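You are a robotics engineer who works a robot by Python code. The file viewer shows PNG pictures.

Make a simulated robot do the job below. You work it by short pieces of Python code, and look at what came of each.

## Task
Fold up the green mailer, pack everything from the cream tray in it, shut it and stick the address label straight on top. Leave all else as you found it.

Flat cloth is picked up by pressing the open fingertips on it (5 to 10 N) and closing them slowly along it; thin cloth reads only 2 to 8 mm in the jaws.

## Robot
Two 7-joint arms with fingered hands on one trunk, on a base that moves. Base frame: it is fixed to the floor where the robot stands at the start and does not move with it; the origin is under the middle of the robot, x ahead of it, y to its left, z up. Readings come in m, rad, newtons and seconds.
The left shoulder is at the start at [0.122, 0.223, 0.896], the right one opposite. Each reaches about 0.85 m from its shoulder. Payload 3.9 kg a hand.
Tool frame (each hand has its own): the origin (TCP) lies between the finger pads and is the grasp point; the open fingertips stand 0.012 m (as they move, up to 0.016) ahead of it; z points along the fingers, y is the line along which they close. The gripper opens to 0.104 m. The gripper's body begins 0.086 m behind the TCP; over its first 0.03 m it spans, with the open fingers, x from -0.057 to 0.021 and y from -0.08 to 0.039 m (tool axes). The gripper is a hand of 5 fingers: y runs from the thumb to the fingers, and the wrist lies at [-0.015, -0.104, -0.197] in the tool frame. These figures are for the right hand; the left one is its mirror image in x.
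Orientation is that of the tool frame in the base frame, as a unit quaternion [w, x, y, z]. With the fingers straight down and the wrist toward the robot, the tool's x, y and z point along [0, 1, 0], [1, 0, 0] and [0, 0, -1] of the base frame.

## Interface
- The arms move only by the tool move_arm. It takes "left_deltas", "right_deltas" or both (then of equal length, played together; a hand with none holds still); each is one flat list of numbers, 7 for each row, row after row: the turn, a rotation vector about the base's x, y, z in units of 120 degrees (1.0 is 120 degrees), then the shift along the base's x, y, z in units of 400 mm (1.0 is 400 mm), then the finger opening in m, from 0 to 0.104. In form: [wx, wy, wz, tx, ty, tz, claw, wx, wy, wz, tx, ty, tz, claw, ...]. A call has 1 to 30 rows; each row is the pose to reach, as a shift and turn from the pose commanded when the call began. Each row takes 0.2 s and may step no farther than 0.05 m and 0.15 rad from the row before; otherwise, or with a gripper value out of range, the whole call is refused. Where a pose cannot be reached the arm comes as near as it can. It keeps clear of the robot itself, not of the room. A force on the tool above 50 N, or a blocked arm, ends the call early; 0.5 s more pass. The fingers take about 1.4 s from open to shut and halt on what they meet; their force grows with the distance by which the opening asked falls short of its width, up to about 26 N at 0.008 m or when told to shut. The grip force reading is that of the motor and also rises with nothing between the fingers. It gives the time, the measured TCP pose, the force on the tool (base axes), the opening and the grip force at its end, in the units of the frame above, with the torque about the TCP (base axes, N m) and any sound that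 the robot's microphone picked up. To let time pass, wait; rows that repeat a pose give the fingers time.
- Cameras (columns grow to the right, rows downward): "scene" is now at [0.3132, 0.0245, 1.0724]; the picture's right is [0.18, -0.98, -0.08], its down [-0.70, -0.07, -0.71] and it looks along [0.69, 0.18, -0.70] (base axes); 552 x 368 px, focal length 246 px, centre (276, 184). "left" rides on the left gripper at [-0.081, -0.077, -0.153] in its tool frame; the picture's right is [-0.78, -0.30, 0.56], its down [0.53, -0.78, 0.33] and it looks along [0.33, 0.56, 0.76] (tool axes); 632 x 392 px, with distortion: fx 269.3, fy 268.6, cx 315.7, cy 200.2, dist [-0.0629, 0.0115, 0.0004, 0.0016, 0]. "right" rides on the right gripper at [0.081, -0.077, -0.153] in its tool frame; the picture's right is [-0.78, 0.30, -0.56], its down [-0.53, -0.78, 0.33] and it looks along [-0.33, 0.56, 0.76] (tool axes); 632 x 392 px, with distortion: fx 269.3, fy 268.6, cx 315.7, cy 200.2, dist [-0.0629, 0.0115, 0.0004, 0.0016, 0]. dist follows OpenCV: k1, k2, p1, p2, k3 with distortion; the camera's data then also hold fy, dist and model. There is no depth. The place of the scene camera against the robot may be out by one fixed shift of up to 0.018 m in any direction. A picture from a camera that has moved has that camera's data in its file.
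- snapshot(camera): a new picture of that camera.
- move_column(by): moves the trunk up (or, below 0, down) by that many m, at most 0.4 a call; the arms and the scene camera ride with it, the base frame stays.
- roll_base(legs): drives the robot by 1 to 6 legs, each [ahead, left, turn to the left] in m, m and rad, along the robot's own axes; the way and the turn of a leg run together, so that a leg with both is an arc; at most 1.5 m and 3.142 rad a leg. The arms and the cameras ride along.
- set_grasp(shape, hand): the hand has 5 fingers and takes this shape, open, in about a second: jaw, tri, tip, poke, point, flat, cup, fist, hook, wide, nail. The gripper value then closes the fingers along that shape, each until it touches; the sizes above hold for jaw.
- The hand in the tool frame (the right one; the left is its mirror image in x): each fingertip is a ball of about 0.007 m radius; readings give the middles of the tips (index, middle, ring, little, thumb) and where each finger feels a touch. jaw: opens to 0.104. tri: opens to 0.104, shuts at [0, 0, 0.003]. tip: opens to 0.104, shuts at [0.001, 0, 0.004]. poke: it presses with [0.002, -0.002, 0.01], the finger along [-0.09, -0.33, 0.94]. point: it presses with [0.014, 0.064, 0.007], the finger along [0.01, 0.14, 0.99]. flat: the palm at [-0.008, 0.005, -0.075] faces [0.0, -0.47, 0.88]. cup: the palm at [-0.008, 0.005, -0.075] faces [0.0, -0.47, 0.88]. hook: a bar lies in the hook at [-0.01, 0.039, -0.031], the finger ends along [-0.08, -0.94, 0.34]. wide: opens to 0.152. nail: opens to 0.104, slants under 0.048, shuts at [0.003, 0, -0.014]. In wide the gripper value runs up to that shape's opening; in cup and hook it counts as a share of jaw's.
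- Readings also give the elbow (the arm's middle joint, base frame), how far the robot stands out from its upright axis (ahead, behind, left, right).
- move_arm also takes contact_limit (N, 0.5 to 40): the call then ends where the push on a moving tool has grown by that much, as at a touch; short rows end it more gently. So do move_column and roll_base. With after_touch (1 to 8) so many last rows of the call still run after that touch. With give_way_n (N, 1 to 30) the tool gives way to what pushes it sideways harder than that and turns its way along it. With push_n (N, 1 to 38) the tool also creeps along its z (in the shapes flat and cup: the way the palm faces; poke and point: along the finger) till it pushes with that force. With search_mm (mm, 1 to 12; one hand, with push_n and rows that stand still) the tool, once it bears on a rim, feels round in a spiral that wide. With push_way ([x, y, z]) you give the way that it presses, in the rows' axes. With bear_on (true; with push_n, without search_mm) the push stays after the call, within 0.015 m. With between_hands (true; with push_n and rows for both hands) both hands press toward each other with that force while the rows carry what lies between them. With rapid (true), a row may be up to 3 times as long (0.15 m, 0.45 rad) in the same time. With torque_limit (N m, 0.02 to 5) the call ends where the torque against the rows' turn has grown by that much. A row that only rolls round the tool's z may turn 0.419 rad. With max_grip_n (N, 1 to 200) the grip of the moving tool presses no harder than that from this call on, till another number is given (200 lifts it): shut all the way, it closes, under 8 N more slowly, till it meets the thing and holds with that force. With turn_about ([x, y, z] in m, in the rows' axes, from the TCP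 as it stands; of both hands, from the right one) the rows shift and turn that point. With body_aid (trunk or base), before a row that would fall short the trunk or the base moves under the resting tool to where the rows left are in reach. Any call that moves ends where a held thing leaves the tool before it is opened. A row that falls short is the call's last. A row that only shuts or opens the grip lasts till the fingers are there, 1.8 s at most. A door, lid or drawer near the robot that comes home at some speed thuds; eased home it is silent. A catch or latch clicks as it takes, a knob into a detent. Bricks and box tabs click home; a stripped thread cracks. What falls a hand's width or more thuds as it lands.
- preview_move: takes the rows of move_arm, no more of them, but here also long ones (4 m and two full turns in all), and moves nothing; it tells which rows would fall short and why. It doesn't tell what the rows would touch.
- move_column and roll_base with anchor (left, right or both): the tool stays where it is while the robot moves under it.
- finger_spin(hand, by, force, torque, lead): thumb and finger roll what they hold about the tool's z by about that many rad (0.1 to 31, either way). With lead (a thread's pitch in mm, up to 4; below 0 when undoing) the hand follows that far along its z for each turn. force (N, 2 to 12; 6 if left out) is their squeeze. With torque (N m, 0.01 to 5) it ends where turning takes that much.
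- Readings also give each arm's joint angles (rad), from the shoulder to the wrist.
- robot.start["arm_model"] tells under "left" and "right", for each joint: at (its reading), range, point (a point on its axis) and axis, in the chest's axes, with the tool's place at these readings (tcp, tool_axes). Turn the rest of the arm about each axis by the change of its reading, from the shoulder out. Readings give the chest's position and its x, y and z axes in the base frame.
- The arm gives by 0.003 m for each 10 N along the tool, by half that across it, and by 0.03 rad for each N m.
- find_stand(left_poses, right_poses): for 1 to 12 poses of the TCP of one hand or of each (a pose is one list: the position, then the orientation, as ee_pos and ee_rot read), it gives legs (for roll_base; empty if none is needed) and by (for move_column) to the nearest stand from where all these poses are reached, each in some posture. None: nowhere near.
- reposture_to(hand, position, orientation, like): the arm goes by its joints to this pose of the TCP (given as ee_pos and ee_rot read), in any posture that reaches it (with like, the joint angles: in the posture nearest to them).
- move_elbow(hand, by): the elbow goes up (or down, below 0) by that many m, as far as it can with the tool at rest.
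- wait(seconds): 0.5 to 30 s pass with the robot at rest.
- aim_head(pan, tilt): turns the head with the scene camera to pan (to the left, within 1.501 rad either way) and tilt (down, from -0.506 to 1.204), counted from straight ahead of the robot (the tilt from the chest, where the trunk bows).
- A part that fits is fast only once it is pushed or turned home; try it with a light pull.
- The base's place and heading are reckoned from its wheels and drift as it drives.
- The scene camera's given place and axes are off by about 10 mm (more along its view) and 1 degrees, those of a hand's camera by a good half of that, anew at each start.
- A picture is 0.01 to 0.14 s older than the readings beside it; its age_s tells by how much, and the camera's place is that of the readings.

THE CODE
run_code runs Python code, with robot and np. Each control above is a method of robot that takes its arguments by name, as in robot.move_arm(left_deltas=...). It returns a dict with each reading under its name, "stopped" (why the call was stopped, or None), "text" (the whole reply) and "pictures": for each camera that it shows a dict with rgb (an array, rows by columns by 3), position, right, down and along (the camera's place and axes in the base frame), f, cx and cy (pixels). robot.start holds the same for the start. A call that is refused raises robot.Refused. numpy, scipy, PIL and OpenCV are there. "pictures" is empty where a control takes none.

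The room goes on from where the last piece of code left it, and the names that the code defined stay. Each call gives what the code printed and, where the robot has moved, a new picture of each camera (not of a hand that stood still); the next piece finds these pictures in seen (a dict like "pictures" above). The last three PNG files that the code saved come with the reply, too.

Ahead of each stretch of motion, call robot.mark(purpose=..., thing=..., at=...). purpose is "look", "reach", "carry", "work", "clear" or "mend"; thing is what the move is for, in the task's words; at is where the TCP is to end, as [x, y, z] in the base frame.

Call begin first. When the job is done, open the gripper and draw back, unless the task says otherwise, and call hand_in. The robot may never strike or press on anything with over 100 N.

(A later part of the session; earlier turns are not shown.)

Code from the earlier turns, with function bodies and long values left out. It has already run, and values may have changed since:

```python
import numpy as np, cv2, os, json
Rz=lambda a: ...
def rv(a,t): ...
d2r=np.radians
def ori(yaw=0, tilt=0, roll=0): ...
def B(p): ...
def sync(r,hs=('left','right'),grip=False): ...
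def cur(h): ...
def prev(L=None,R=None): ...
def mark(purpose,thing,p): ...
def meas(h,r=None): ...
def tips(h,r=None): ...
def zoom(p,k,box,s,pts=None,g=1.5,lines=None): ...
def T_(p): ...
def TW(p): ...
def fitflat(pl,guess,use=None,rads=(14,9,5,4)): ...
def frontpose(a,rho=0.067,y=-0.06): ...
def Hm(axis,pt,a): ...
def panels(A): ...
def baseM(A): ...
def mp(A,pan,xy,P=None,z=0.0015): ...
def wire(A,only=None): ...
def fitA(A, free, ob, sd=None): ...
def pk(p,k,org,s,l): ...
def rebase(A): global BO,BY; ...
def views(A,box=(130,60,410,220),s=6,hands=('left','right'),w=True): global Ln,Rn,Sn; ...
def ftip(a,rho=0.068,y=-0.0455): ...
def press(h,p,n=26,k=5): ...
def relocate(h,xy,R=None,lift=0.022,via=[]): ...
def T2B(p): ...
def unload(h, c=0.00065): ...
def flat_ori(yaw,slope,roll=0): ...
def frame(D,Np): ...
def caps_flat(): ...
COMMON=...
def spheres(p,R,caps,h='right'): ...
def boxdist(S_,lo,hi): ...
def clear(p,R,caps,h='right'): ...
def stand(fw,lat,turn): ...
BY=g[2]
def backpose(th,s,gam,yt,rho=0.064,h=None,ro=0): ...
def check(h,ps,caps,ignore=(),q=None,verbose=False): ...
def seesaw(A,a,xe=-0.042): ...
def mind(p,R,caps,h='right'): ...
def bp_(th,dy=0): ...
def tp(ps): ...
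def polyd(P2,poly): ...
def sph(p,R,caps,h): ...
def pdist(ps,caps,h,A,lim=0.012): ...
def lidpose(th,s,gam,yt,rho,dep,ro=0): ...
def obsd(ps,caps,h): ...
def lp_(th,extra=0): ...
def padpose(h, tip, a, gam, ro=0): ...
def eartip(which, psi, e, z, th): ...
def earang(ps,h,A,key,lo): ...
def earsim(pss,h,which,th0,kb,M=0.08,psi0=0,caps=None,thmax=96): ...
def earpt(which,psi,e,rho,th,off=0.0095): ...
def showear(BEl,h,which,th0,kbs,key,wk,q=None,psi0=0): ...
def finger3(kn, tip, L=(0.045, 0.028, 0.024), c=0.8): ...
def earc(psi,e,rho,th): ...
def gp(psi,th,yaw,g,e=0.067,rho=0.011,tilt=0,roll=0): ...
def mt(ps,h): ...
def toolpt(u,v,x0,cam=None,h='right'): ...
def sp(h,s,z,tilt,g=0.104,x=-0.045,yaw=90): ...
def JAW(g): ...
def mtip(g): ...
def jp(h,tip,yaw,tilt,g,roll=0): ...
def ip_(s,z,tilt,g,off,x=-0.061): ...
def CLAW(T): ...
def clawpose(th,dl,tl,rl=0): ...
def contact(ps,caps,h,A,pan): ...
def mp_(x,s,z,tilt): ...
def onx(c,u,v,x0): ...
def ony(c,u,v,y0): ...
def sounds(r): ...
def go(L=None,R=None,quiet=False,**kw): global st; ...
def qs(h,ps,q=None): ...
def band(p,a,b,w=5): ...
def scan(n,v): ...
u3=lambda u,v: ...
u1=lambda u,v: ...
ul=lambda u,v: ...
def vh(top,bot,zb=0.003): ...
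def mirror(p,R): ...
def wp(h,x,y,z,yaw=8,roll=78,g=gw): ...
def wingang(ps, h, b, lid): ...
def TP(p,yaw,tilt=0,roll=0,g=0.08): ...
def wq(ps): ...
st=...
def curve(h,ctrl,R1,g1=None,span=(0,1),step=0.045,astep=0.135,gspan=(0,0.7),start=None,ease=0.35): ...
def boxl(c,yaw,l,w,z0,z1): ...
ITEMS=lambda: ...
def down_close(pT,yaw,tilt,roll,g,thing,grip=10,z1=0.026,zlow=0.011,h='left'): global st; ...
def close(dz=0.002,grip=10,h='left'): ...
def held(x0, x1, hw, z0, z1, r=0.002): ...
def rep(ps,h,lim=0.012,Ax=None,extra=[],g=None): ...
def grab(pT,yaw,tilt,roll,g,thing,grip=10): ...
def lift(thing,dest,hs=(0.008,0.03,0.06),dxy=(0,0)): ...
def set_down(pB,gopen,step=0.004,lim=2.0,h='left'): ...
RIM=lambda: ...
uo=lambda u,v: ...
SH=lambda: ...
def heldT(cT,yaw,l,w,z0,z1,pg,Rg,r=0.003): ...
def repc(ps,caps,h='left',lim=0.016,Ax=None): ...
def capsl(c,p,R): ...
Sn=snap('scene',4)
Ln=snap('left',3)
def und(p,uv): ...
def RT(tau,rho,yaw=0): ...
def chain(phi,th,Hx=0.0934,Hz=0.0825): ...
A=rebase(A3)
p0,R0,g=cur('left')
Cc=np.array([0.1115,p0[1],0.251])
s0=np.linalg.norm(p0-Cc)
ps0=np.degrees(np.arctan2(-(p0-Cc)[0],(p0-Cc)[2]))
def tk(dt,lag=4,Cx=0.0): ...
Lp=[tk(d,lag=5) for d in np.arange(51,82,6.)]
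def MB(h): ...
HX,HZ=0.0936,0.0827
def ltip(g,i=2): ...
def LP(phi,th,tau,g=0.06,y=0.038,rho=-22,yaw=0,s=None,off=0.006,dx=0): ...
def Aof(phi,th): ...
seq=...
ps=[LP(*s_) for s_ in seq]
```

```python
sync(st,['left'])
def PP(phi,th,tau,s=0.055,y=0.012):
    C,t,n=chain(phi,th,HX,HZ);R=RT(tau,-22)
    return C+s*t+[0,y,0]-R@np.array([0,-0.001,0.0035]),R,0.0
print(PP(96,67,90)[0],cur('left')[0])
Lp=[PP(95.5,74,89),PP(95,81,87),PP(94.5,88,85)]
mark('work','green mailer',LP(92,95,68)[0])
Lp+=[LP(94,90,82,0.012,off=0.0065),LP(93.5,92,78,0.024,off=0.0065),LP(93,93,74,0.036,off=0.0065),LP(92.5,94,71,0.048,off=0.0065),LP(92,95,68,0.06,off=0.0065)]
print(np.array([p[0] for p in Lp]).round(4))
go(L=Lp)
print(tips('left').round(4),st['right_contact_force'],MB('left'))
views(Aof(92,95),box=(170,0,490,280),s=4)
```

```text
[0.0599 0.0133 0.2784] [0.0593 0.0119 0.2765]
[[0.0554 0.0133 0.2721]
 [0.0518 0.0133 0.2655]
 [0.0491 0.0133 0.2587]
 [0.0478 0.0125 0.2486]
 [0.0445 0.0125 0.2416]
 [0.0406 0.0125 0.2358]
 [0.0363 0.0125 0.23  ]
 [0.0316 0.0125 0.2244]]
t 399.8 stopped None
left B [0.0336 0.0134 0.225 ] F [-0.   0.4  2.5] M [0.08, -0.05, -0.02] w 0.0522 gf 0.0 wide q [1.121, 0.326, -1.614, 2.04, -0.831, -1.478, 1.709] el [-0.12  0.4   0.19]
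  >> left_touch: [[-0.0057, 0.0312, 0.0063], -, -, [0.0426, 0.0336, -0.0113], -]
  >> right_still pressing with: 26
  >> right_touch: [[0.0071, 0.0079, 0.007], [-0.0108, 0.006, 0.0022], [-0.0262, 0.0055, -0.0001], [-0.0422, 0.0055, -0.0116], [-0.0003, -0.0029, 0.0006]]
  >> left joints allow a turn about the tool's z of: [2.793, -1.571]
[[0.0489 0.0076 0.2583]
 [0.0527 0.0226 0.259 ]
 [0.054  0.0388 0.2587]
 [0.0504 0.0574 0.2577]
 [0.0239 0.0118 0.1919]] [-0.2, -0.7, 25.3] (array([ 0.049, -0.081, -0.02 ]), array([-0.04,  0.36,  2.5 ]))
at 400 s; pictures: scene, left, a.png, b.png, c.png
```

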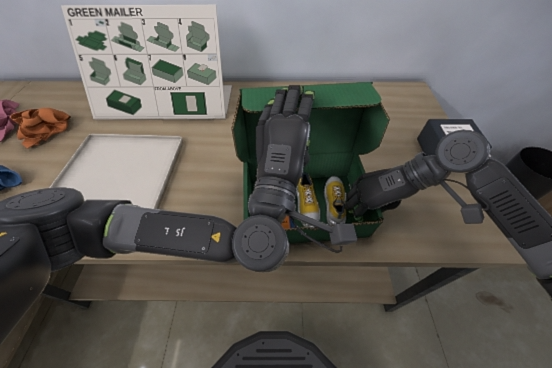

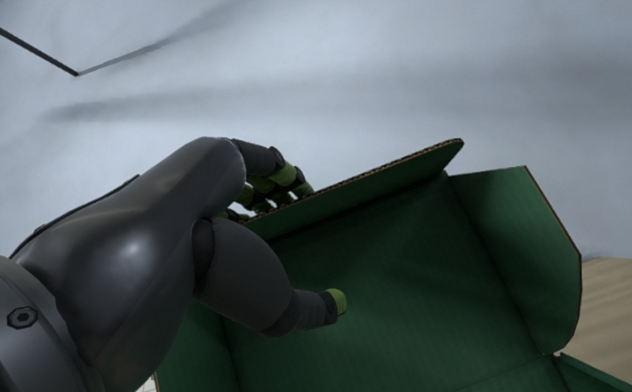

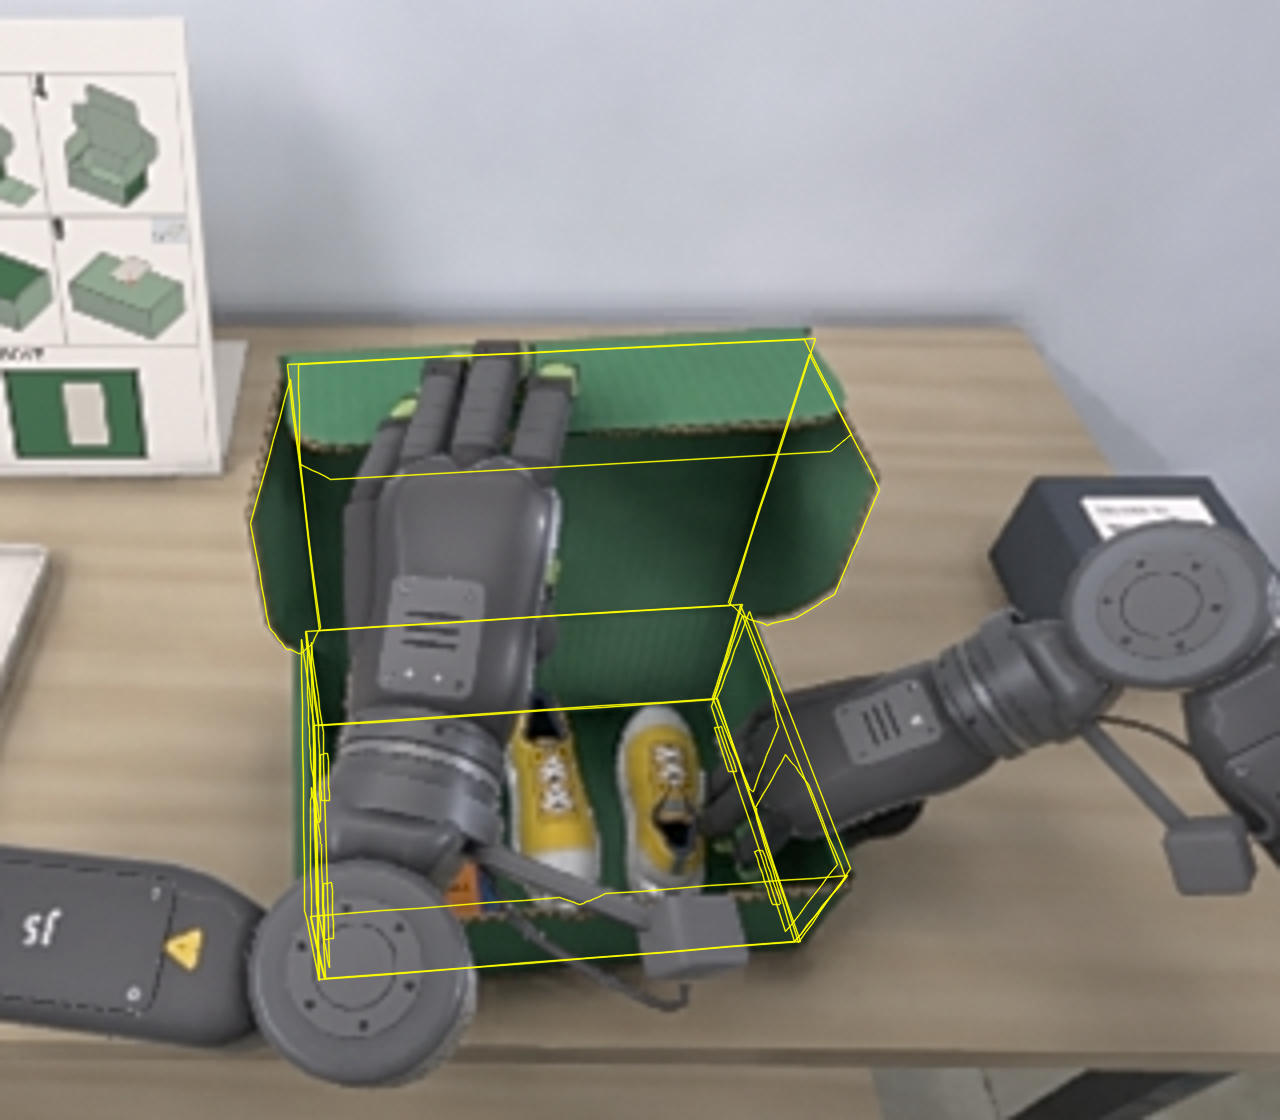

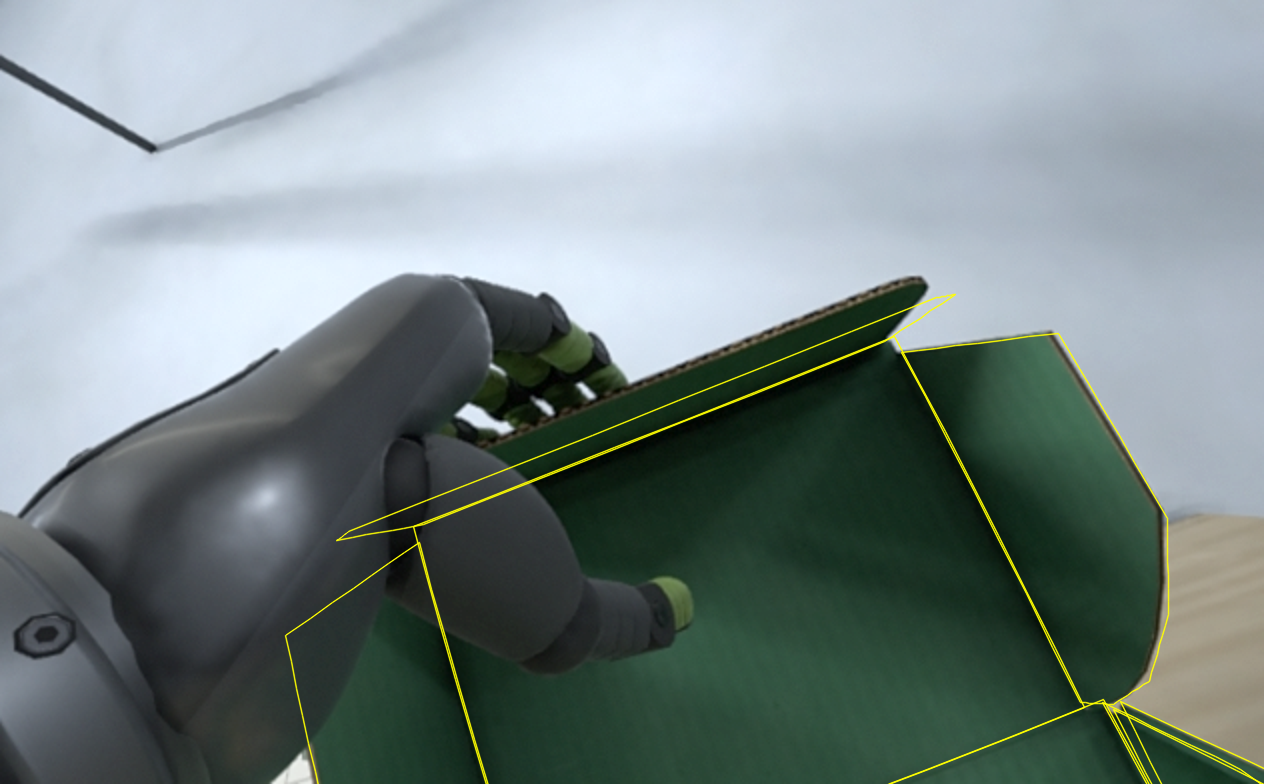

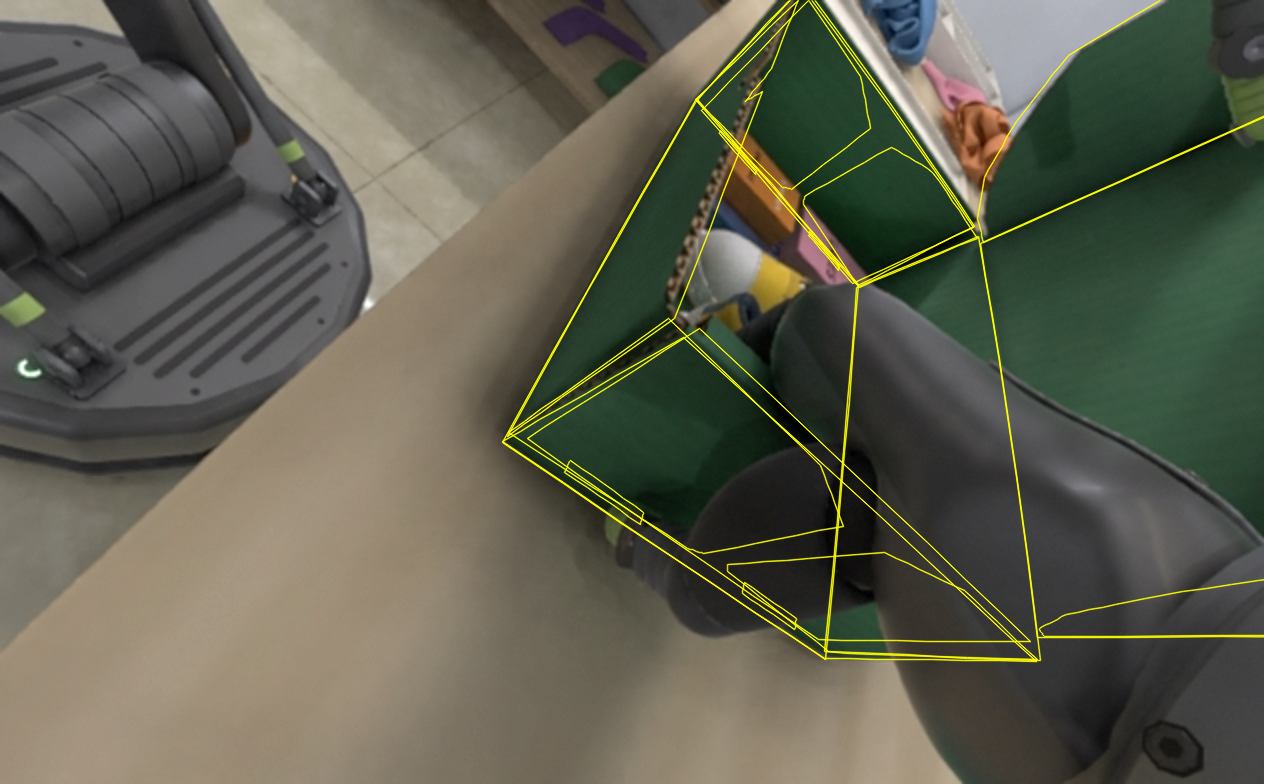

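```python
ob=pk(Sn,'scene',(170,0),4,[(279,356,'lid',(.338,.122)),(811,328,'lid',(.338,-.122)),(879,481,'wR',(.306,-.1955)),(248,512,'wL',(.306,.1955)),(340,447,'t',(.415,.1),(.415,-.1)),(600,432,'t',(.415,.1),(.415,-.1)),(790,424,'t',(.415,.1),(.415,-.1))])
ob+=pk(Ln,'left',(0,0),2,[(1053,332,'wR',(.306,-.1955)),(902,351,'wR',(.33,-.122)),(500,437,'t',(.415,.1),(.415,-.1)),(700,359,'t',(.415,.1),(.415,-.1)),(900,284,'t',(.415,.1),(.415,-.1)),(600,455,'t',(.338,.1),(.338,-.1)),(880,345,'t',(.338,.1),(.338,-.1))])
A4=fitA(Aof(94,90),['lid','t','wL','wR','y'],ob);print('phi',180-A4['b']-A4['lid'])
ln=wire(A4)
zoom(Sn,'scene',(170,0,490,280),4,None,1.2,ln).save('a.png');zoom(Ln,'left',(0,0,632,392),2,None,1.3,ln).save('b.png')
def tuckco(P,Ax):
    M=np.linalg.inv(baseM(Ax)@panels(Ax)['t'][0]);return (P@M[:3,:3].T+M[:3,3]-[.338,0,0.00075]).round(4)
print(tuckco(tips('left'),A4),st['left_fingertips'])
```

```text
{'lid': 1.4925, 't': 87.8951, 'wL': 73.1276, 'wR': 77.405, 'y': -0.0008} res [ 2.5  0.8  0.8  1.4  0.6 -0.1 -0.1  0.6 -0.4 -0.7 -0.2 -0.5 -0.6 -1.   1.7 -1.1 -0.1  1.8 -0.7 -0.1]
phi 93.4498
[[ 0.0558  0.0084 -0.0012]
 [ 0.052   0.0234 -0.0023]
 [ 0.0507  0.0396 -0.0022]
 [ 0.0542  0.0582 -0.0008]
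 [ 0.0742  0.0126  0.0673]] [[-0.0049, 0.0365, 0.0041], [0.0102, 0.0387, 0.0017], [0.0258, 0.0391, -0.003], [0.042, 0.037, -0.0126], [0.0, -0.0344, 0.0033]]
at 400 s; pictures: a.png, b.png
```

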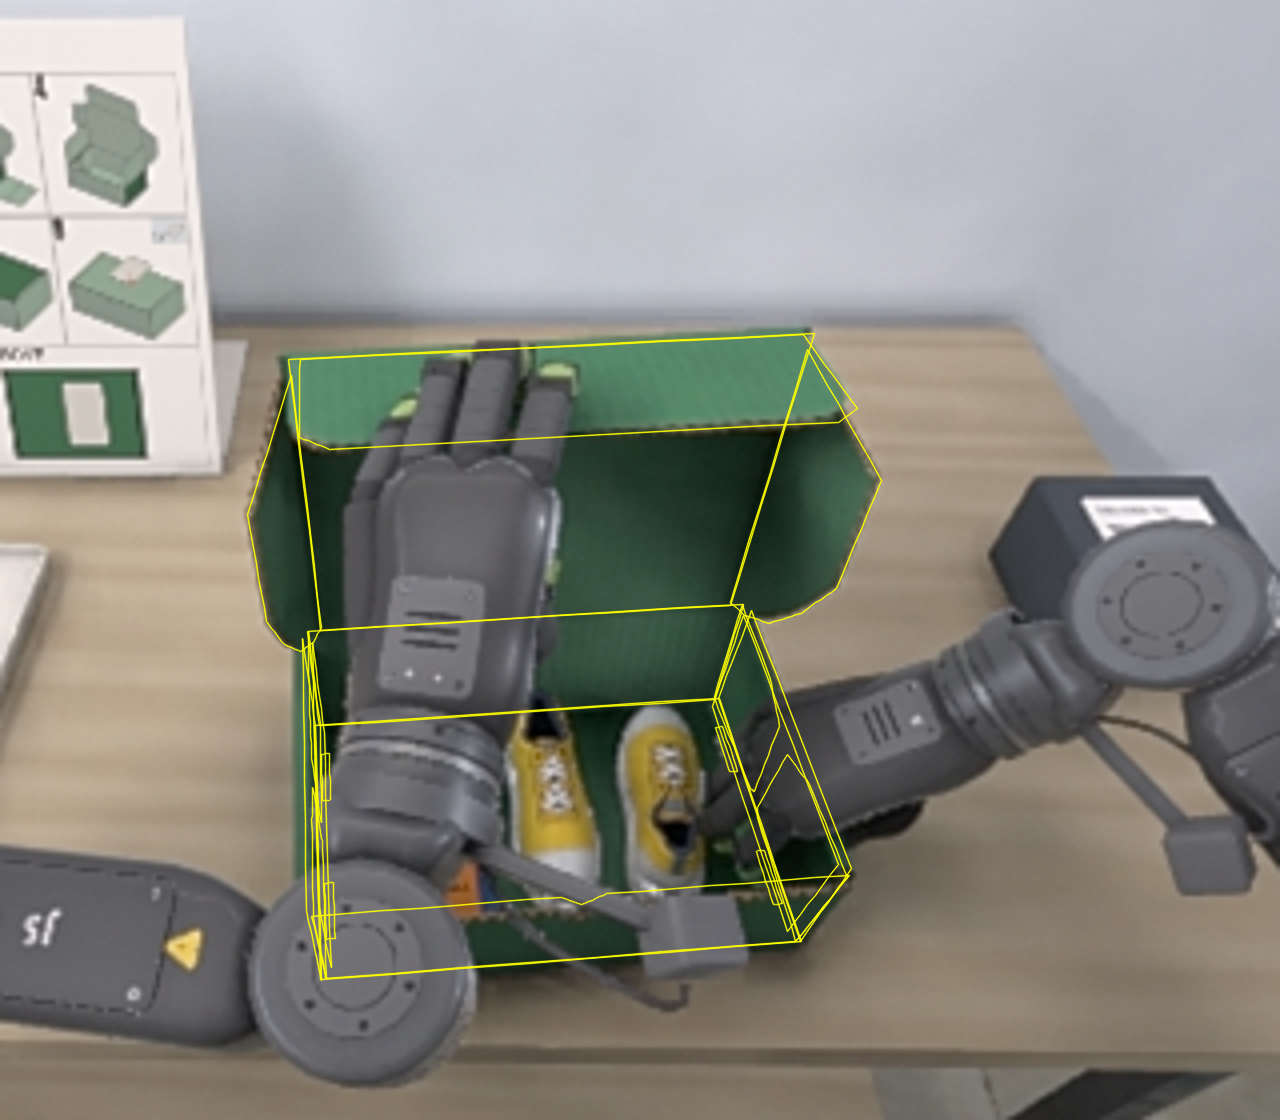

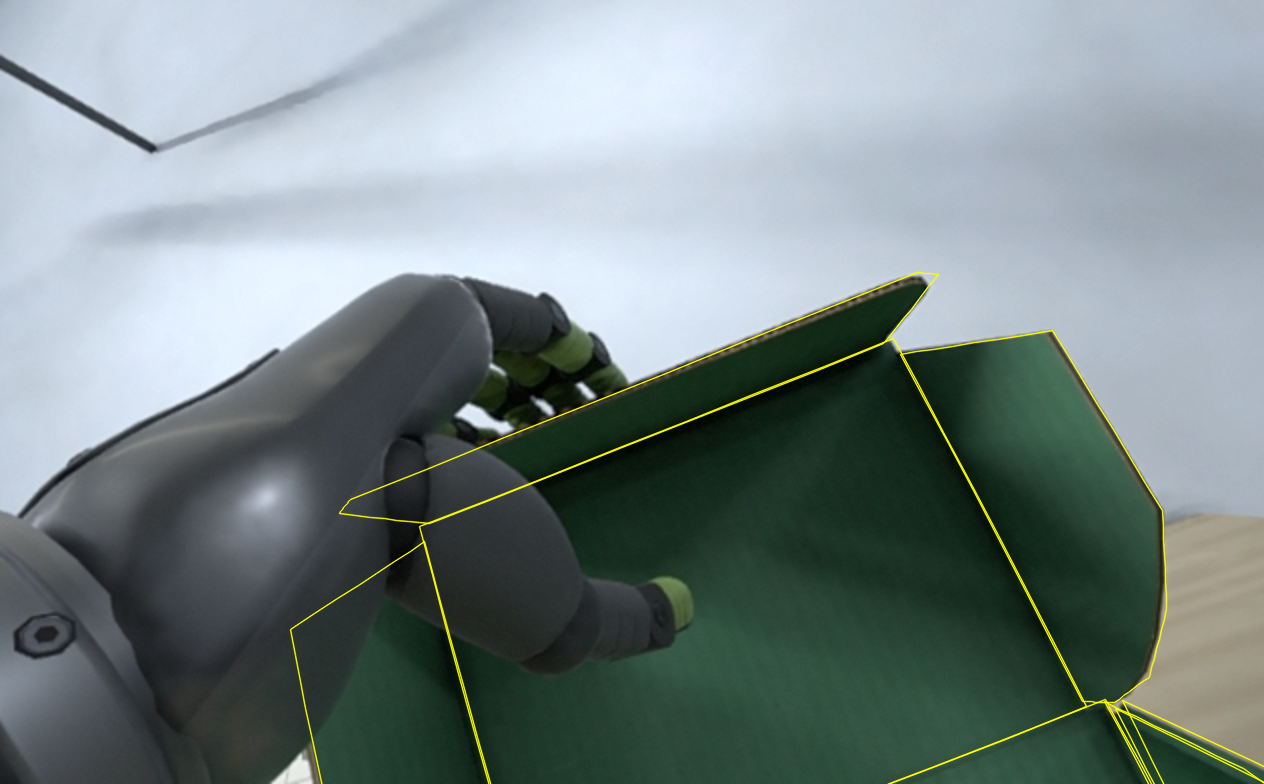

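```python
A={**A4,'y':0}
def rtip(g): return np.array(JAW(g)[2][1])
def RPo(phi,sr,y,yaw,tilt,roll,g=0.022,off=0.0078,dx=0):
    u=np.array([-np.cos(d2r(phi)),0,np.sin(d2r(phi))]);n=np.array([np.sin(d2r(phi)),0,np.cos(d2r(phi))])
    R=ori(yaw,tilt,roll);tip=np.array([HX+dx,y,HZ])+sr*u+off*n
    return tip-R@rtip(g),R,g
for yaw,tilt,roll in ((75,15,0),(80,10,0),(70,15,8),(85,15,0)):
    P_=RPo(93.5,0.152,-0.055,yaw,tilt,roll)
    print(yaw,tilt,roll,P_[0].round(3),pdist(P_,JAW(0.022),'right',A,0.02));qs('right',[P_])
p0,R0,_=cur('right');p0=meas('right')[0]
R1=[(p0+[0,0,z],R0,0.023) for z in (0.012,0.045,0.09)]
Pe=RPo(93.5,0.152,-0.055,80,14,2,off=0.014)
R2=curve('right',[p0+[-0.004,-0.004,0.16],[-0.035,-0.145,0.29],[0.09,-0.10,0.315],Pe[0]+[0.004,-0.004,0.045],Pe[0]],Pe[1],0.022,span=(0.1,0.8),start=R1[-1],ease=0.25)
rep(R1,'right',0.012);rep(R2,'right',0.03)
def handgap(Lq,Rq):
    C1,r1,k1=sph(Lq[0],Lq[1],JAW(Lq[2])+COMMON,'left');C2,r2,k2=sph(Rq[0],Rq[1],JAW(Rq[2])+COMMON,'right')
    D=np.linalg.norm(C1[:,None]-C2[None],axis=2)-r1[:,None]-r2[None];i,j=np.unravel_index(D.argmin(),D.shape);return round(float(D[i,j]),3),round(k1[i],1),round(k2[j],1)
print([handgap(cur('left'),q_) for q_ in R2])
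prev(R=R1+R2)
```

```text
75 15 0 [ 0.112 -0.074  0.233] {'lid': (-8.3, 12.4, '+'), 't': (-9.7, 13.8, '-'), 'wR': (5.0, 13.9, '+')}
0 [ 0.112 -0.074  0.233] [ 1.26  0.52 -0.63  1.22  1.67 -1.52 -0.84] 0.0 0.0 [-0.18 -0.28  0.26]
80 10 0 [ 0.113 -0.074  0.235] {'lid': (-8.6, 13.9, '-'), 't': (-8.7, 13.9, '-'), 'wR': (7.5, 13.9, '+')}
0 [ 0.113 -0.074  0.235] [ 1.35  0.49 -0.72  1.12  1.68 -1.6  -0.92] 0.0 0.0 [-0.16 -0.27  0.28]
70 15 8 [ 0.11  -0.074  0.232] {'lid': (-8.7, 12.9, '+'), 't': (-10.6, 13.8, '-'), 'wR': (5.7, 13.8, '+')}
0 [ 0.11  -0.074  0.232] [ 1.27  0.51 -0.62  1.18  1.68 -1.53 -0.71] 0.0 0.0 [-0.17 -0.28  0.26]
85 15 0 [ 0.115 -0.074  0.233] {'lid': (-5.7, 13.8, '-'), 't': (-5.6, 13.8, '-'), 'wR': (4.6, 13.8, '+')}
0 [ 0.115 -0.074  0.233] [ 1.34  0.46 -0.68  1.02  1.75 -1.63 -1.05] 0.0 0.0 [-0.16 -0.27  0.28]
3 rows; near {'base': (11.5, 2.9, 0), 'feR': (9.7, 12.9, 0), 'sR': (6.7, 12.9, 0), 'iR': (7.1, 0.1, 0)}
10 rows; near {'wR': (6.1, 13.8, 9), 't': (-3.5, 13.8, 9), 'lid': (-3.6, 13.8, 9)}
[(0.098, np.float64(12.9), np.float64(9.9)), (0.106, np.float64(13.9), np.float64(6.9)), (0.111, np.float64(2.9), np.float64(9.9)), (0.119, np.float64(1.9), np.float64(6.9)), (0.117, np.float64(2.9), np.float64(8.9)), (0.104, np.float64(2.9), np.float64(2.9)), (0.093, np.float64(2.9), np.float64(2.9)), (0.089, np.float64(2.9), np.float64(2.9)), (0.082, np.float64(2.9), np.float64(2.9)), (0.077, np.float64(2.9), np.float64(1.4))]
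preview 13 every row is in reach
right fingertips at the last pose, as now bent (base frame): [[0.639, 0.185, 1.001], [0.654, 0.191, 1.0], [0.671, 0.195, 1.002], [0.685, 0.196, 1.013], [0.649, 0.169, 0.998]]
at 400 s; pictures: scene
```

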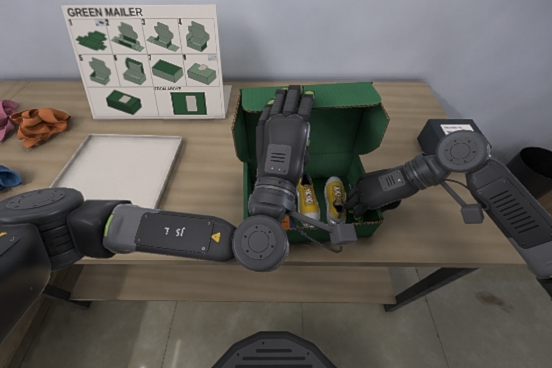

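```python
for yaw,tilt,roll in ((90,4,0),(90,8,0),(92,4,-4),(88,0,0)):
    P_=RPo(93.5,0.154,-0.05,yaw,tilt,roll,g=0.016)
    print(yaw,tilt,roll,P_[0].round(3),pdist(P_,JAW(0.016),'right',A,0.02));qs('right',[P_])
plan=[(93.5,0.154,88,68,0),(85,0.15,90,66,0),(77,0.14,92,63,-2),(70,0.125,94,60,-4),(60,0.10,96,56,-7),(50,0.087,98,52,-10),(40,0.085,100,47,-13),(30,0.09,100,43,-15),(20,0.10,97,41,-15)]
Rs=[RPo(f,sr,-0.045,90,4,0,g=0.016) for f,sr,*_ in plan]
Ls=[LP(f,th,tau,yaw=yw,s=0.051-0.006*d2r((68-tau)+(th-f+5.5))) for f,sr,th,tau,yw in plan]
for pl,l,r in zip(plan,Ls,Rs):
    Ax=Aof(pl[0],pl[2]);print(pl,handgap(l,r),pdist(r,JAW(0.016),'right',Ax,0.015),pdist(l,JAW(0.06),'left',Ax,0.015))
qs('right',Rs);qs('left',Ls);prev(L=Ls,R=Rs)
```

```text
90 4 0 [ 0.117 -0.065  0.239] {'lid': (-1.8, 1.9, '-'), 't': (-1.7, 1.9, '-')}
0 [ 0.117 -0.065  0.239] [ 1.48  0.4  -0.85  0.94  1.71 -1.71 -1.08] 0.0 0.0 [-0.14 -0.25  0.31]
90 8 0 [ 0.117 -0.065  0.238] {'lid': (-1.7, 1.9, '-'), 't': (-1.6, 1.9, '-')}
0 [ 0.117 -0.065  0.238] [ 1.45  0.41 -0.8   0.93  1.73 -1.7  -1.1 ] 0.0 0.0 [-0.14 -0.25  0.31]
92 4 -4 [ 0.117 -0.065  0.239] {'lid': (-3.1, 1.9, '-'), 't': (-3.0, 1.9, '-')}
0 [ 0.117 -0.065  0.239] [ 1.46  0.42 -0.83  1.    1.7  -1.68 -1.12] 0.0 0.0 [-0.15 -0.25  0.31]
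88 0 0 [ 0.116 -0.065  0.24 ] {'lid': (-1.8, 1.9, '-'), 't': (-1.6, 1.9, '-')}
0 [ 0.116 -0.065  0.24 ] [ 1.5   0.4  -0.89  0.97  1.68 -1.7  -1.02] 0.0 0.0 [-0.14 -0.25  0.32]
(93.5, 0.154, 88, 68, 0) (0.061, np.float64(2.9), np.float64(0.9)) {'lid': (-1.9, 1.9, '-'), 't': (-1.8, 1.9, '-')} {'t': (-2.3, 5.9, '-')}
(85, 0.15, 90, 66, 0) (0.064, np.float64(2.9), np.float64(0.9)) {'lid': (-0.7, 2.9, '-'), 't': (0.2, 1.9, '+')} {'t': (-2.0, 8.9, '-')}
(77, 0.14, 92, 63, -2) (0.068, np.float64(2.9), np.float64(0.9)) {'lid': (-0.7, 2.9, '-'), 't': (5.2, 1.7, '+')} {'t': (-1.9, 8.9, '-')}
(70, 0.125, 94, 60, -4) (0.072, np.float64(2.9), np.float64(0.9)) {'lid': (-0.6, 2.9, '-'), 't': (12.5, 0.9, '+')} {'t': (-1.8, 8.9, '-')}
(60, 0.1, 96, 56, -7) (0.085, np.float64(2.9), np.float64(0.9)) {'lid': (-0.6, 2.9, '-')} {'t': (-1.7, 8.9, '-')}
(50, 0.087, 98, 52, -10) (0.097, np.float64(5.9), np.float64(0.9)) {'lid': (-0.6, 2.9, '-')} {'t': (-1.7, 8.9, '-')}
(40, 0.085, 100, 47, -13) (0.102, np.float64(5.9), np.float64(0.9)) {'lid': (-0.5, 2.9, '-')} {'t': (-1.6, 8.9, '-')}
(30, 0.09, 100, 43, -15) (0.103, np.float64(2.9), np.float64(1.9)) {'lid': (-0.4, 2.9, '-')} {'t': (-1.6, 8.9, '-')}
(20, 0.1, 97, 41, -15) (0.098, np.float64(2.9), np.float64(2.9)) {'lid': (-0.4, 12.9, '-')} {'f': (13.9, 5.9, '+'), 't': (-1.5, 8.9, '-')}
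0 [ 0.117 -0.06   0.239] [ 1.48  0.39 -0.85  0.94  1.71 -1.7  -1.07] 0.0 0.0 [-0.14 -0.25  0.31]
1 [ 0.094 -0.06   0.236] [ 1.48  0.49 -0.95  1.11  1.82 -1.63 -1.01] 0.0 0.0 [-0.16 -0.27  0.31]
2 [ 0.076 -0.06   0.224] [ 1.45  0.57 -1.    1.23  1.86 -1.57 -0.96] 0.0 0.0 [-0.17 -0.29  0.31]
3 [ 0.064 -0.06   0.206] [ 1.41  0.61 -1.01  1.31  1.87 -1.53 -0.95] 0.0 0.0 [-0.18 -0.3   0.3 ]
4 [ 0.056 -0.06   0.176] [ 1.35  0.63 -1.02  1.36  1.85 -1.48 -0.97] 0.0 0.0 [-0.19 -0.31  0.28]
5 [ 0.05  -0.06   0.157] [ 1.3   0.65 -1.02  1.4   1.83 -1.45 -0.97] 0.0 0.0 [-0.19 -0.32  0.27]
6 [ 0.039 -0.06   0.146] [ 1.26  0.68 -1.01  1.45  1.82 -1.43 -0.96] 0.0 0.0 [-0.2  -0.32  0.26]
7 [ 0.026 -0.06   0.137] [ 1.23  0.71 -1.    1.52  1.82 -1.41 -0.94] 0.0 0.0 [-0.21 -0.33  0.26]
8 [ 0.008 -0.06   0.127] [ 1.18  0.75 -1.    1.6   1.81 -1.38 -0.92] 0.0 0.0 [-0.22 -0.34  0.25]
0 [0.03  0.013 0.231] [ 0.9   0.31 -1.37  2.05 -0.89 -1.29  1.53] 0.0 0.0 [-0.16  0.4   0.14]
1 [0.004 0.013 0.222] [ 0.71  0.26 -1.26  2.11 -0.95 -1.22  1.39] 0.0 0.0 [-0.2   0.39  0.1 ]
2 [-0.02   0.013  0.211] [ 0.57  0.24 -1.2   2.18 -0.95 -1.16  1.3 ] 0.0 0.0 [-0.24  0.38  0.07]
3 [-0.039  0.015  0.2  ] [ 0.47  0.24 -1.16  2.23 -0.92 -1.11  1.23] 0.0 0.0 [-0.27  0.38  0.06]
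4 [-0.064  0.016  0.181] [ 0.37  0.25 -1.14  2.29 -0.87 -1.07  1.17] 0.0 0.0 [-0.3   0.39  0.05]
5 [-0.084  0.018  0.16 ] [ 0.29  0.28 -1.12  2.33 -0.82 -1.03  1.14] 0.0 0.0 [-0.32  0.4   0.04]
6 [-0.1    0.021  0.137] [ 0.24  0.31 -1.11  2.35 -0.73 -1.01  1.1 ] 0.0 0.0 [-0.34  0.41  0.04]
7 [-0.112  0.022  0.113] [ 0.19  0.33 -1.09  2.35 -0.67 -0.98  1.09] 0.0 0.0 [-0.35  0.42  0.04]
8 [-0.121  0.023  0.086] [ 0.12  0.34 -1.08  2.32 -0.7  -0.93  1.11] 0.0 0.0 [-0.37  0.42  0.04]
preview 9 every row is in reach
left fingertips at the last pose, as now bent (base frame): [[0.424, 0.159, 0.896], [0.424, 0.176, 0.89], [0.421, 0.191, 0.889], [0.414, 0.21, 0.891], [0.366, 0.152, 0.84]]
right fingertips at the last pose, as now bent (base frame): [[0.532, 0.146, 0.893], [0.546, 0.154, 0.893], [0.561, 0.161, 0.896], [0.574, 0.167, 0.908], [0.545, 0.132, 0.894]]
at 400 s; pictures: scene
```

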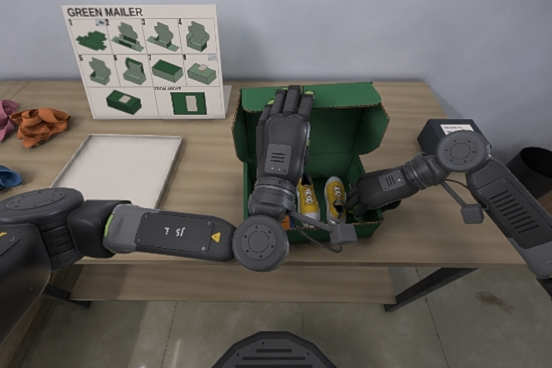

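```python
unload('right',0.0005)
pc,R0,_=cur('right');p0=meas('right')[0]
Pe=RPo(93.5,0.153,-0.032,90,4,0,g=0.016,off=0.016)
mark('clear','green mailer',p0+[0,0,0.09])
go(R=[(p0+[0,0,0.001],R0,0.0),(p0+[0,0,0.001],R0,0.023)],quiet=True)
print(st['stopped'],st['right_grip_width'],st.get('right_touch'),st['right_contact_force'],meas('right')[0])
print(tuckco(tips('left'),A),st['left_grip_width'],MB('left'))
views(A,box=(170,0,490,280),s=4,hands=('right',))
```

```text
None 0.023 [[0.0091, 0.0153, 0.0112], None, None, None, None] [-0.4, -0.6, 2.1] [-0.0416 -0.132   0.011 ]
[[ 0.0549  0.006  -0.0007]
 [ 0.0491  0.0234  0.0001]
 [ 0.0474  0.0386  0.0017]
 [ 0.0526  0.0571 -0.0025]
 [ 0.0744  0.0112  0.0718]] 0.0604 (array([ 0.053, -0.094,  0.01 ]), array([-0.76,  1.39,  1.9 ]))
at 402 s; pictures: scene, right, a.png, c.png
```

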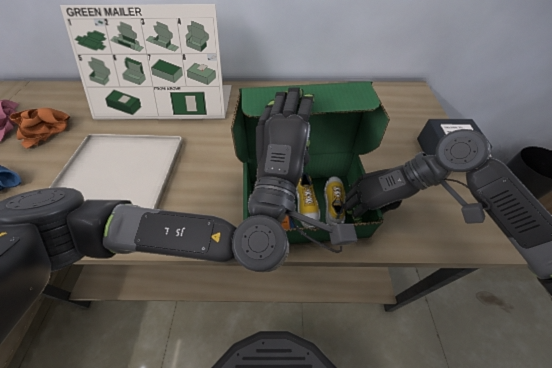

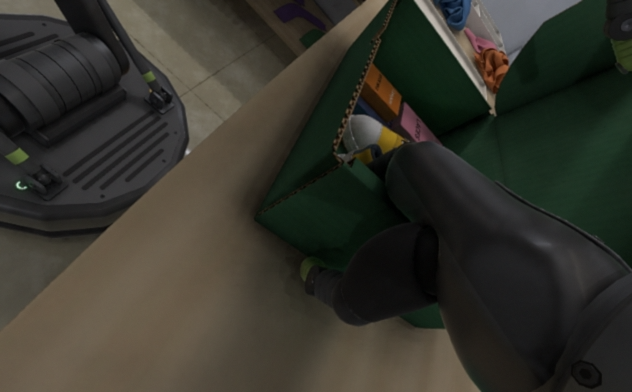

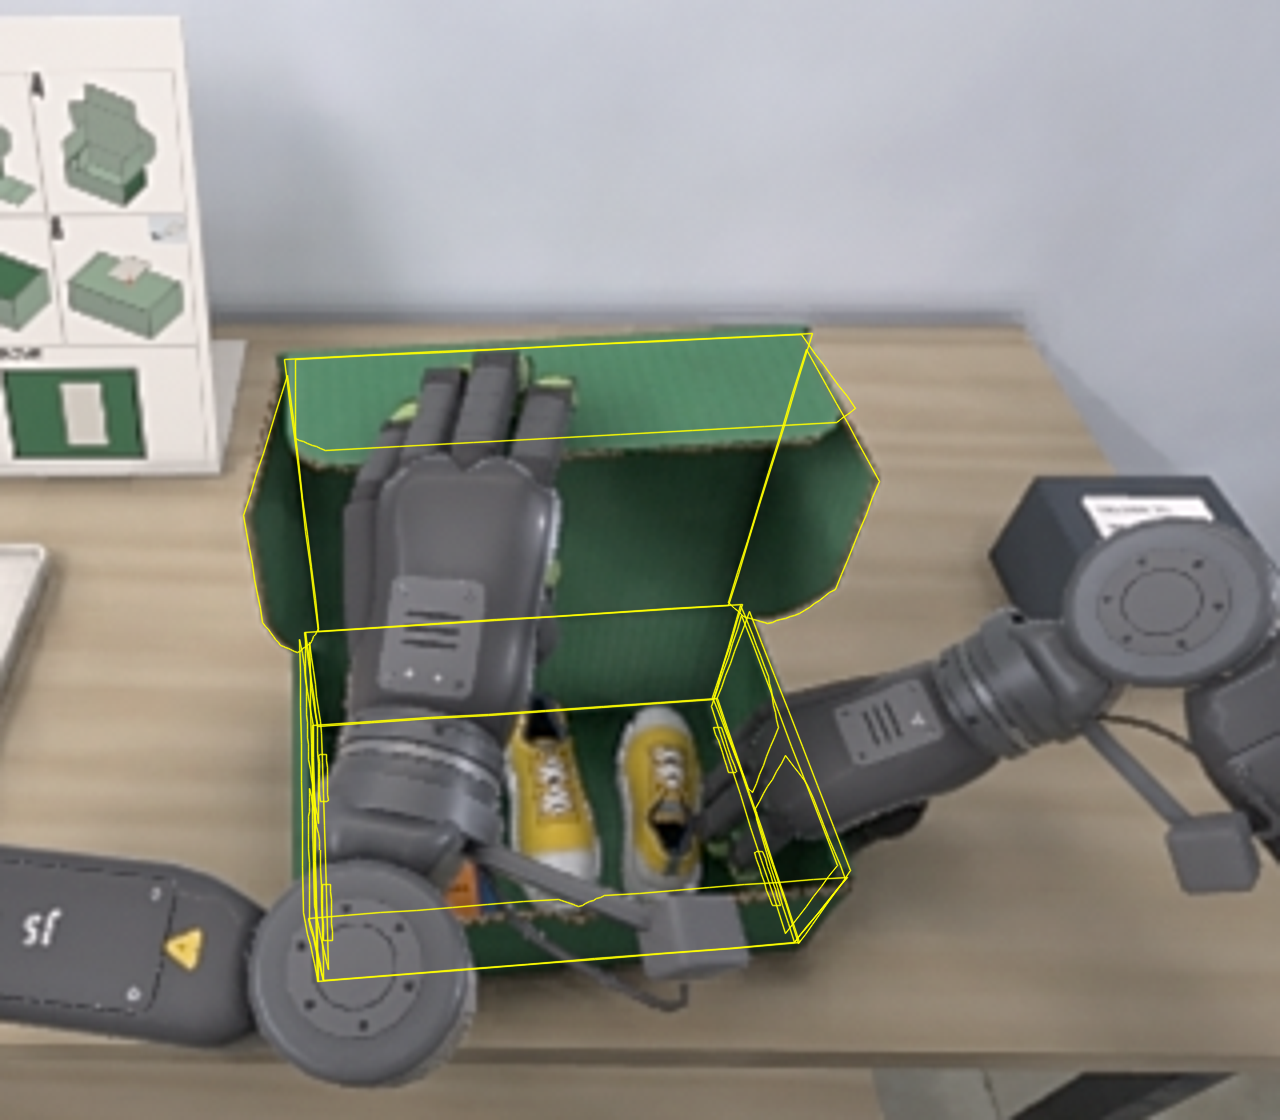

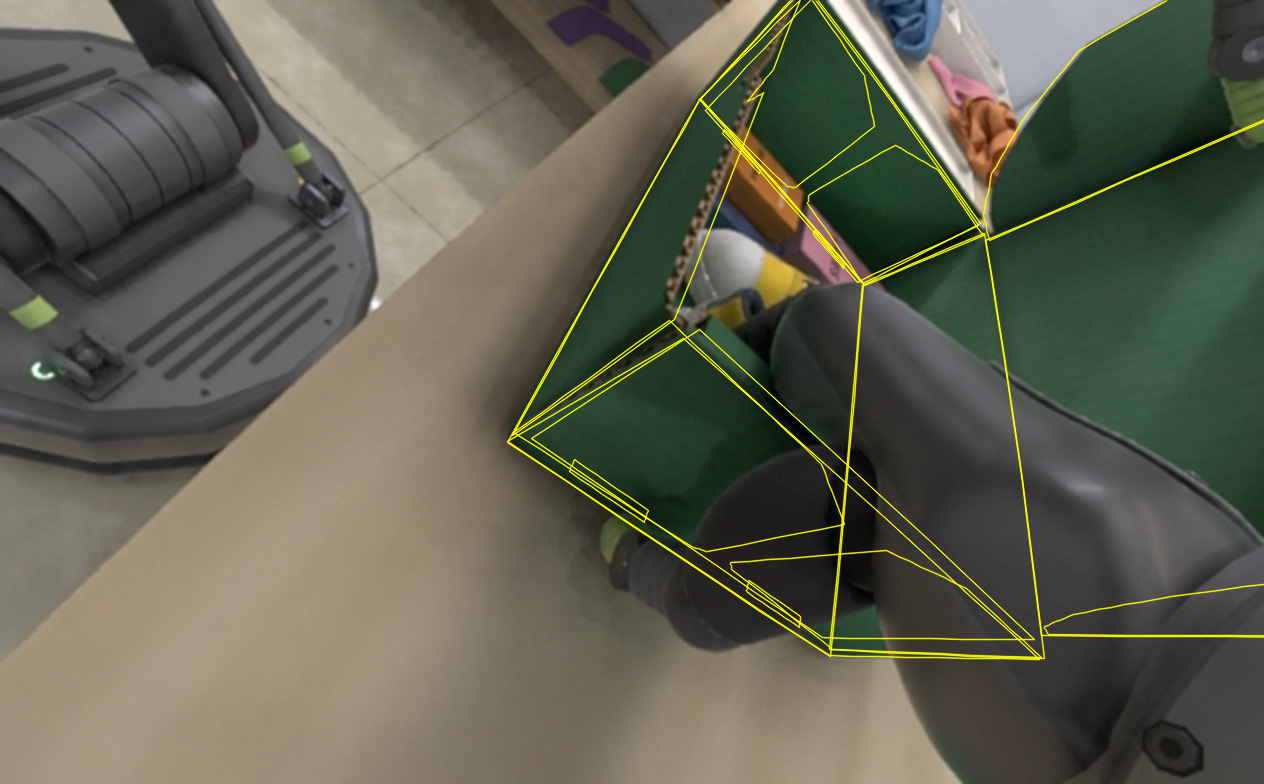

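```python
sync(st,['right']);p0,R0,_=cur('right')
R1=[(p0+[0,0.002,z],R0,0.023) for z in (0.012,0.045,0.09)]
R2=curve('right',[p0+[-0.004,-0.002,0.16],[-0.035,-0.145,0.29],[0.09,-0.09,0.32],Pe[0]+[0.006,-0.004,0.05],Pe[0]],Pe[1],0.016,span=(0.1,0.8),start=R1[-1],ease=0.25,gspan=(0.2,0.8))
rep(R2,'right',0.03);print(min(handgap(cur('left'),q_)[0] for q_ in R2))
mark('reach','green mailer',Pe[0])
go(R=R1+R2)
print(tips('right').round(4));print(tuckco(tips('left'),A),st['left_grip_width'],MB('left'),st.get('left_touch'))
views(Aof(94,93),box=(170,0,490,280),s=4)
```

```text
11 rows; near {'wR': (26.6, 17.1, 0), 't': (5.9, 1.9, 10), 'lid': (5.7, 1.9, 10)}
0.062
!! off right 0.0048 0.006
t 406.3 stopped None
right B [ 0.1234 -0.0427  0.2371] F [-0.  -0.2 -0.3] M [0.05, 0.0, 0.02] w 0.0168 gf 0.1 wide q [1.482, 0.367, -0.845, 0.969, 1.689, -1.681, -1.037] el [-0.13 -0.24  0.31]
  >> left_touch: [-, [0.0129, 0.0325, 0.0058], [0.0281, 0.0326, 0.0018], -, -]
  >> right joints allow a turn about the tool's z of: [3.665, -0.524]
[[ 0.1176 -0.0275  0.2337]
 [ 0.1342 -0.0277  0.2332]
 [ 0.1512 -0.027   0.2378]
 [ 0.1648 -0.025   0.2505]
 [ 0.1232 -0.0586  0.2334]]
[[ 0.0534  0.006  -0.002 ]
 [ 0.0475  0.0215 -0.0011]
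 [ 0.0449  0.0388 -0.0006]
 [ 0.0511  0.057  -0.0039]
 [ 0.0731  0.0113  0.0705]] 0.0607 (array([ 0.027, -0.103,  0.   ]), array([-1.29,  0.76,  3.2 ])) [None, [0.0129, 0.0325, 0.0058], [0.0281, 0.0326, 0.0018], None, None]
at 406 s; pictures: scene, right, a.png, b.png, c.png
```

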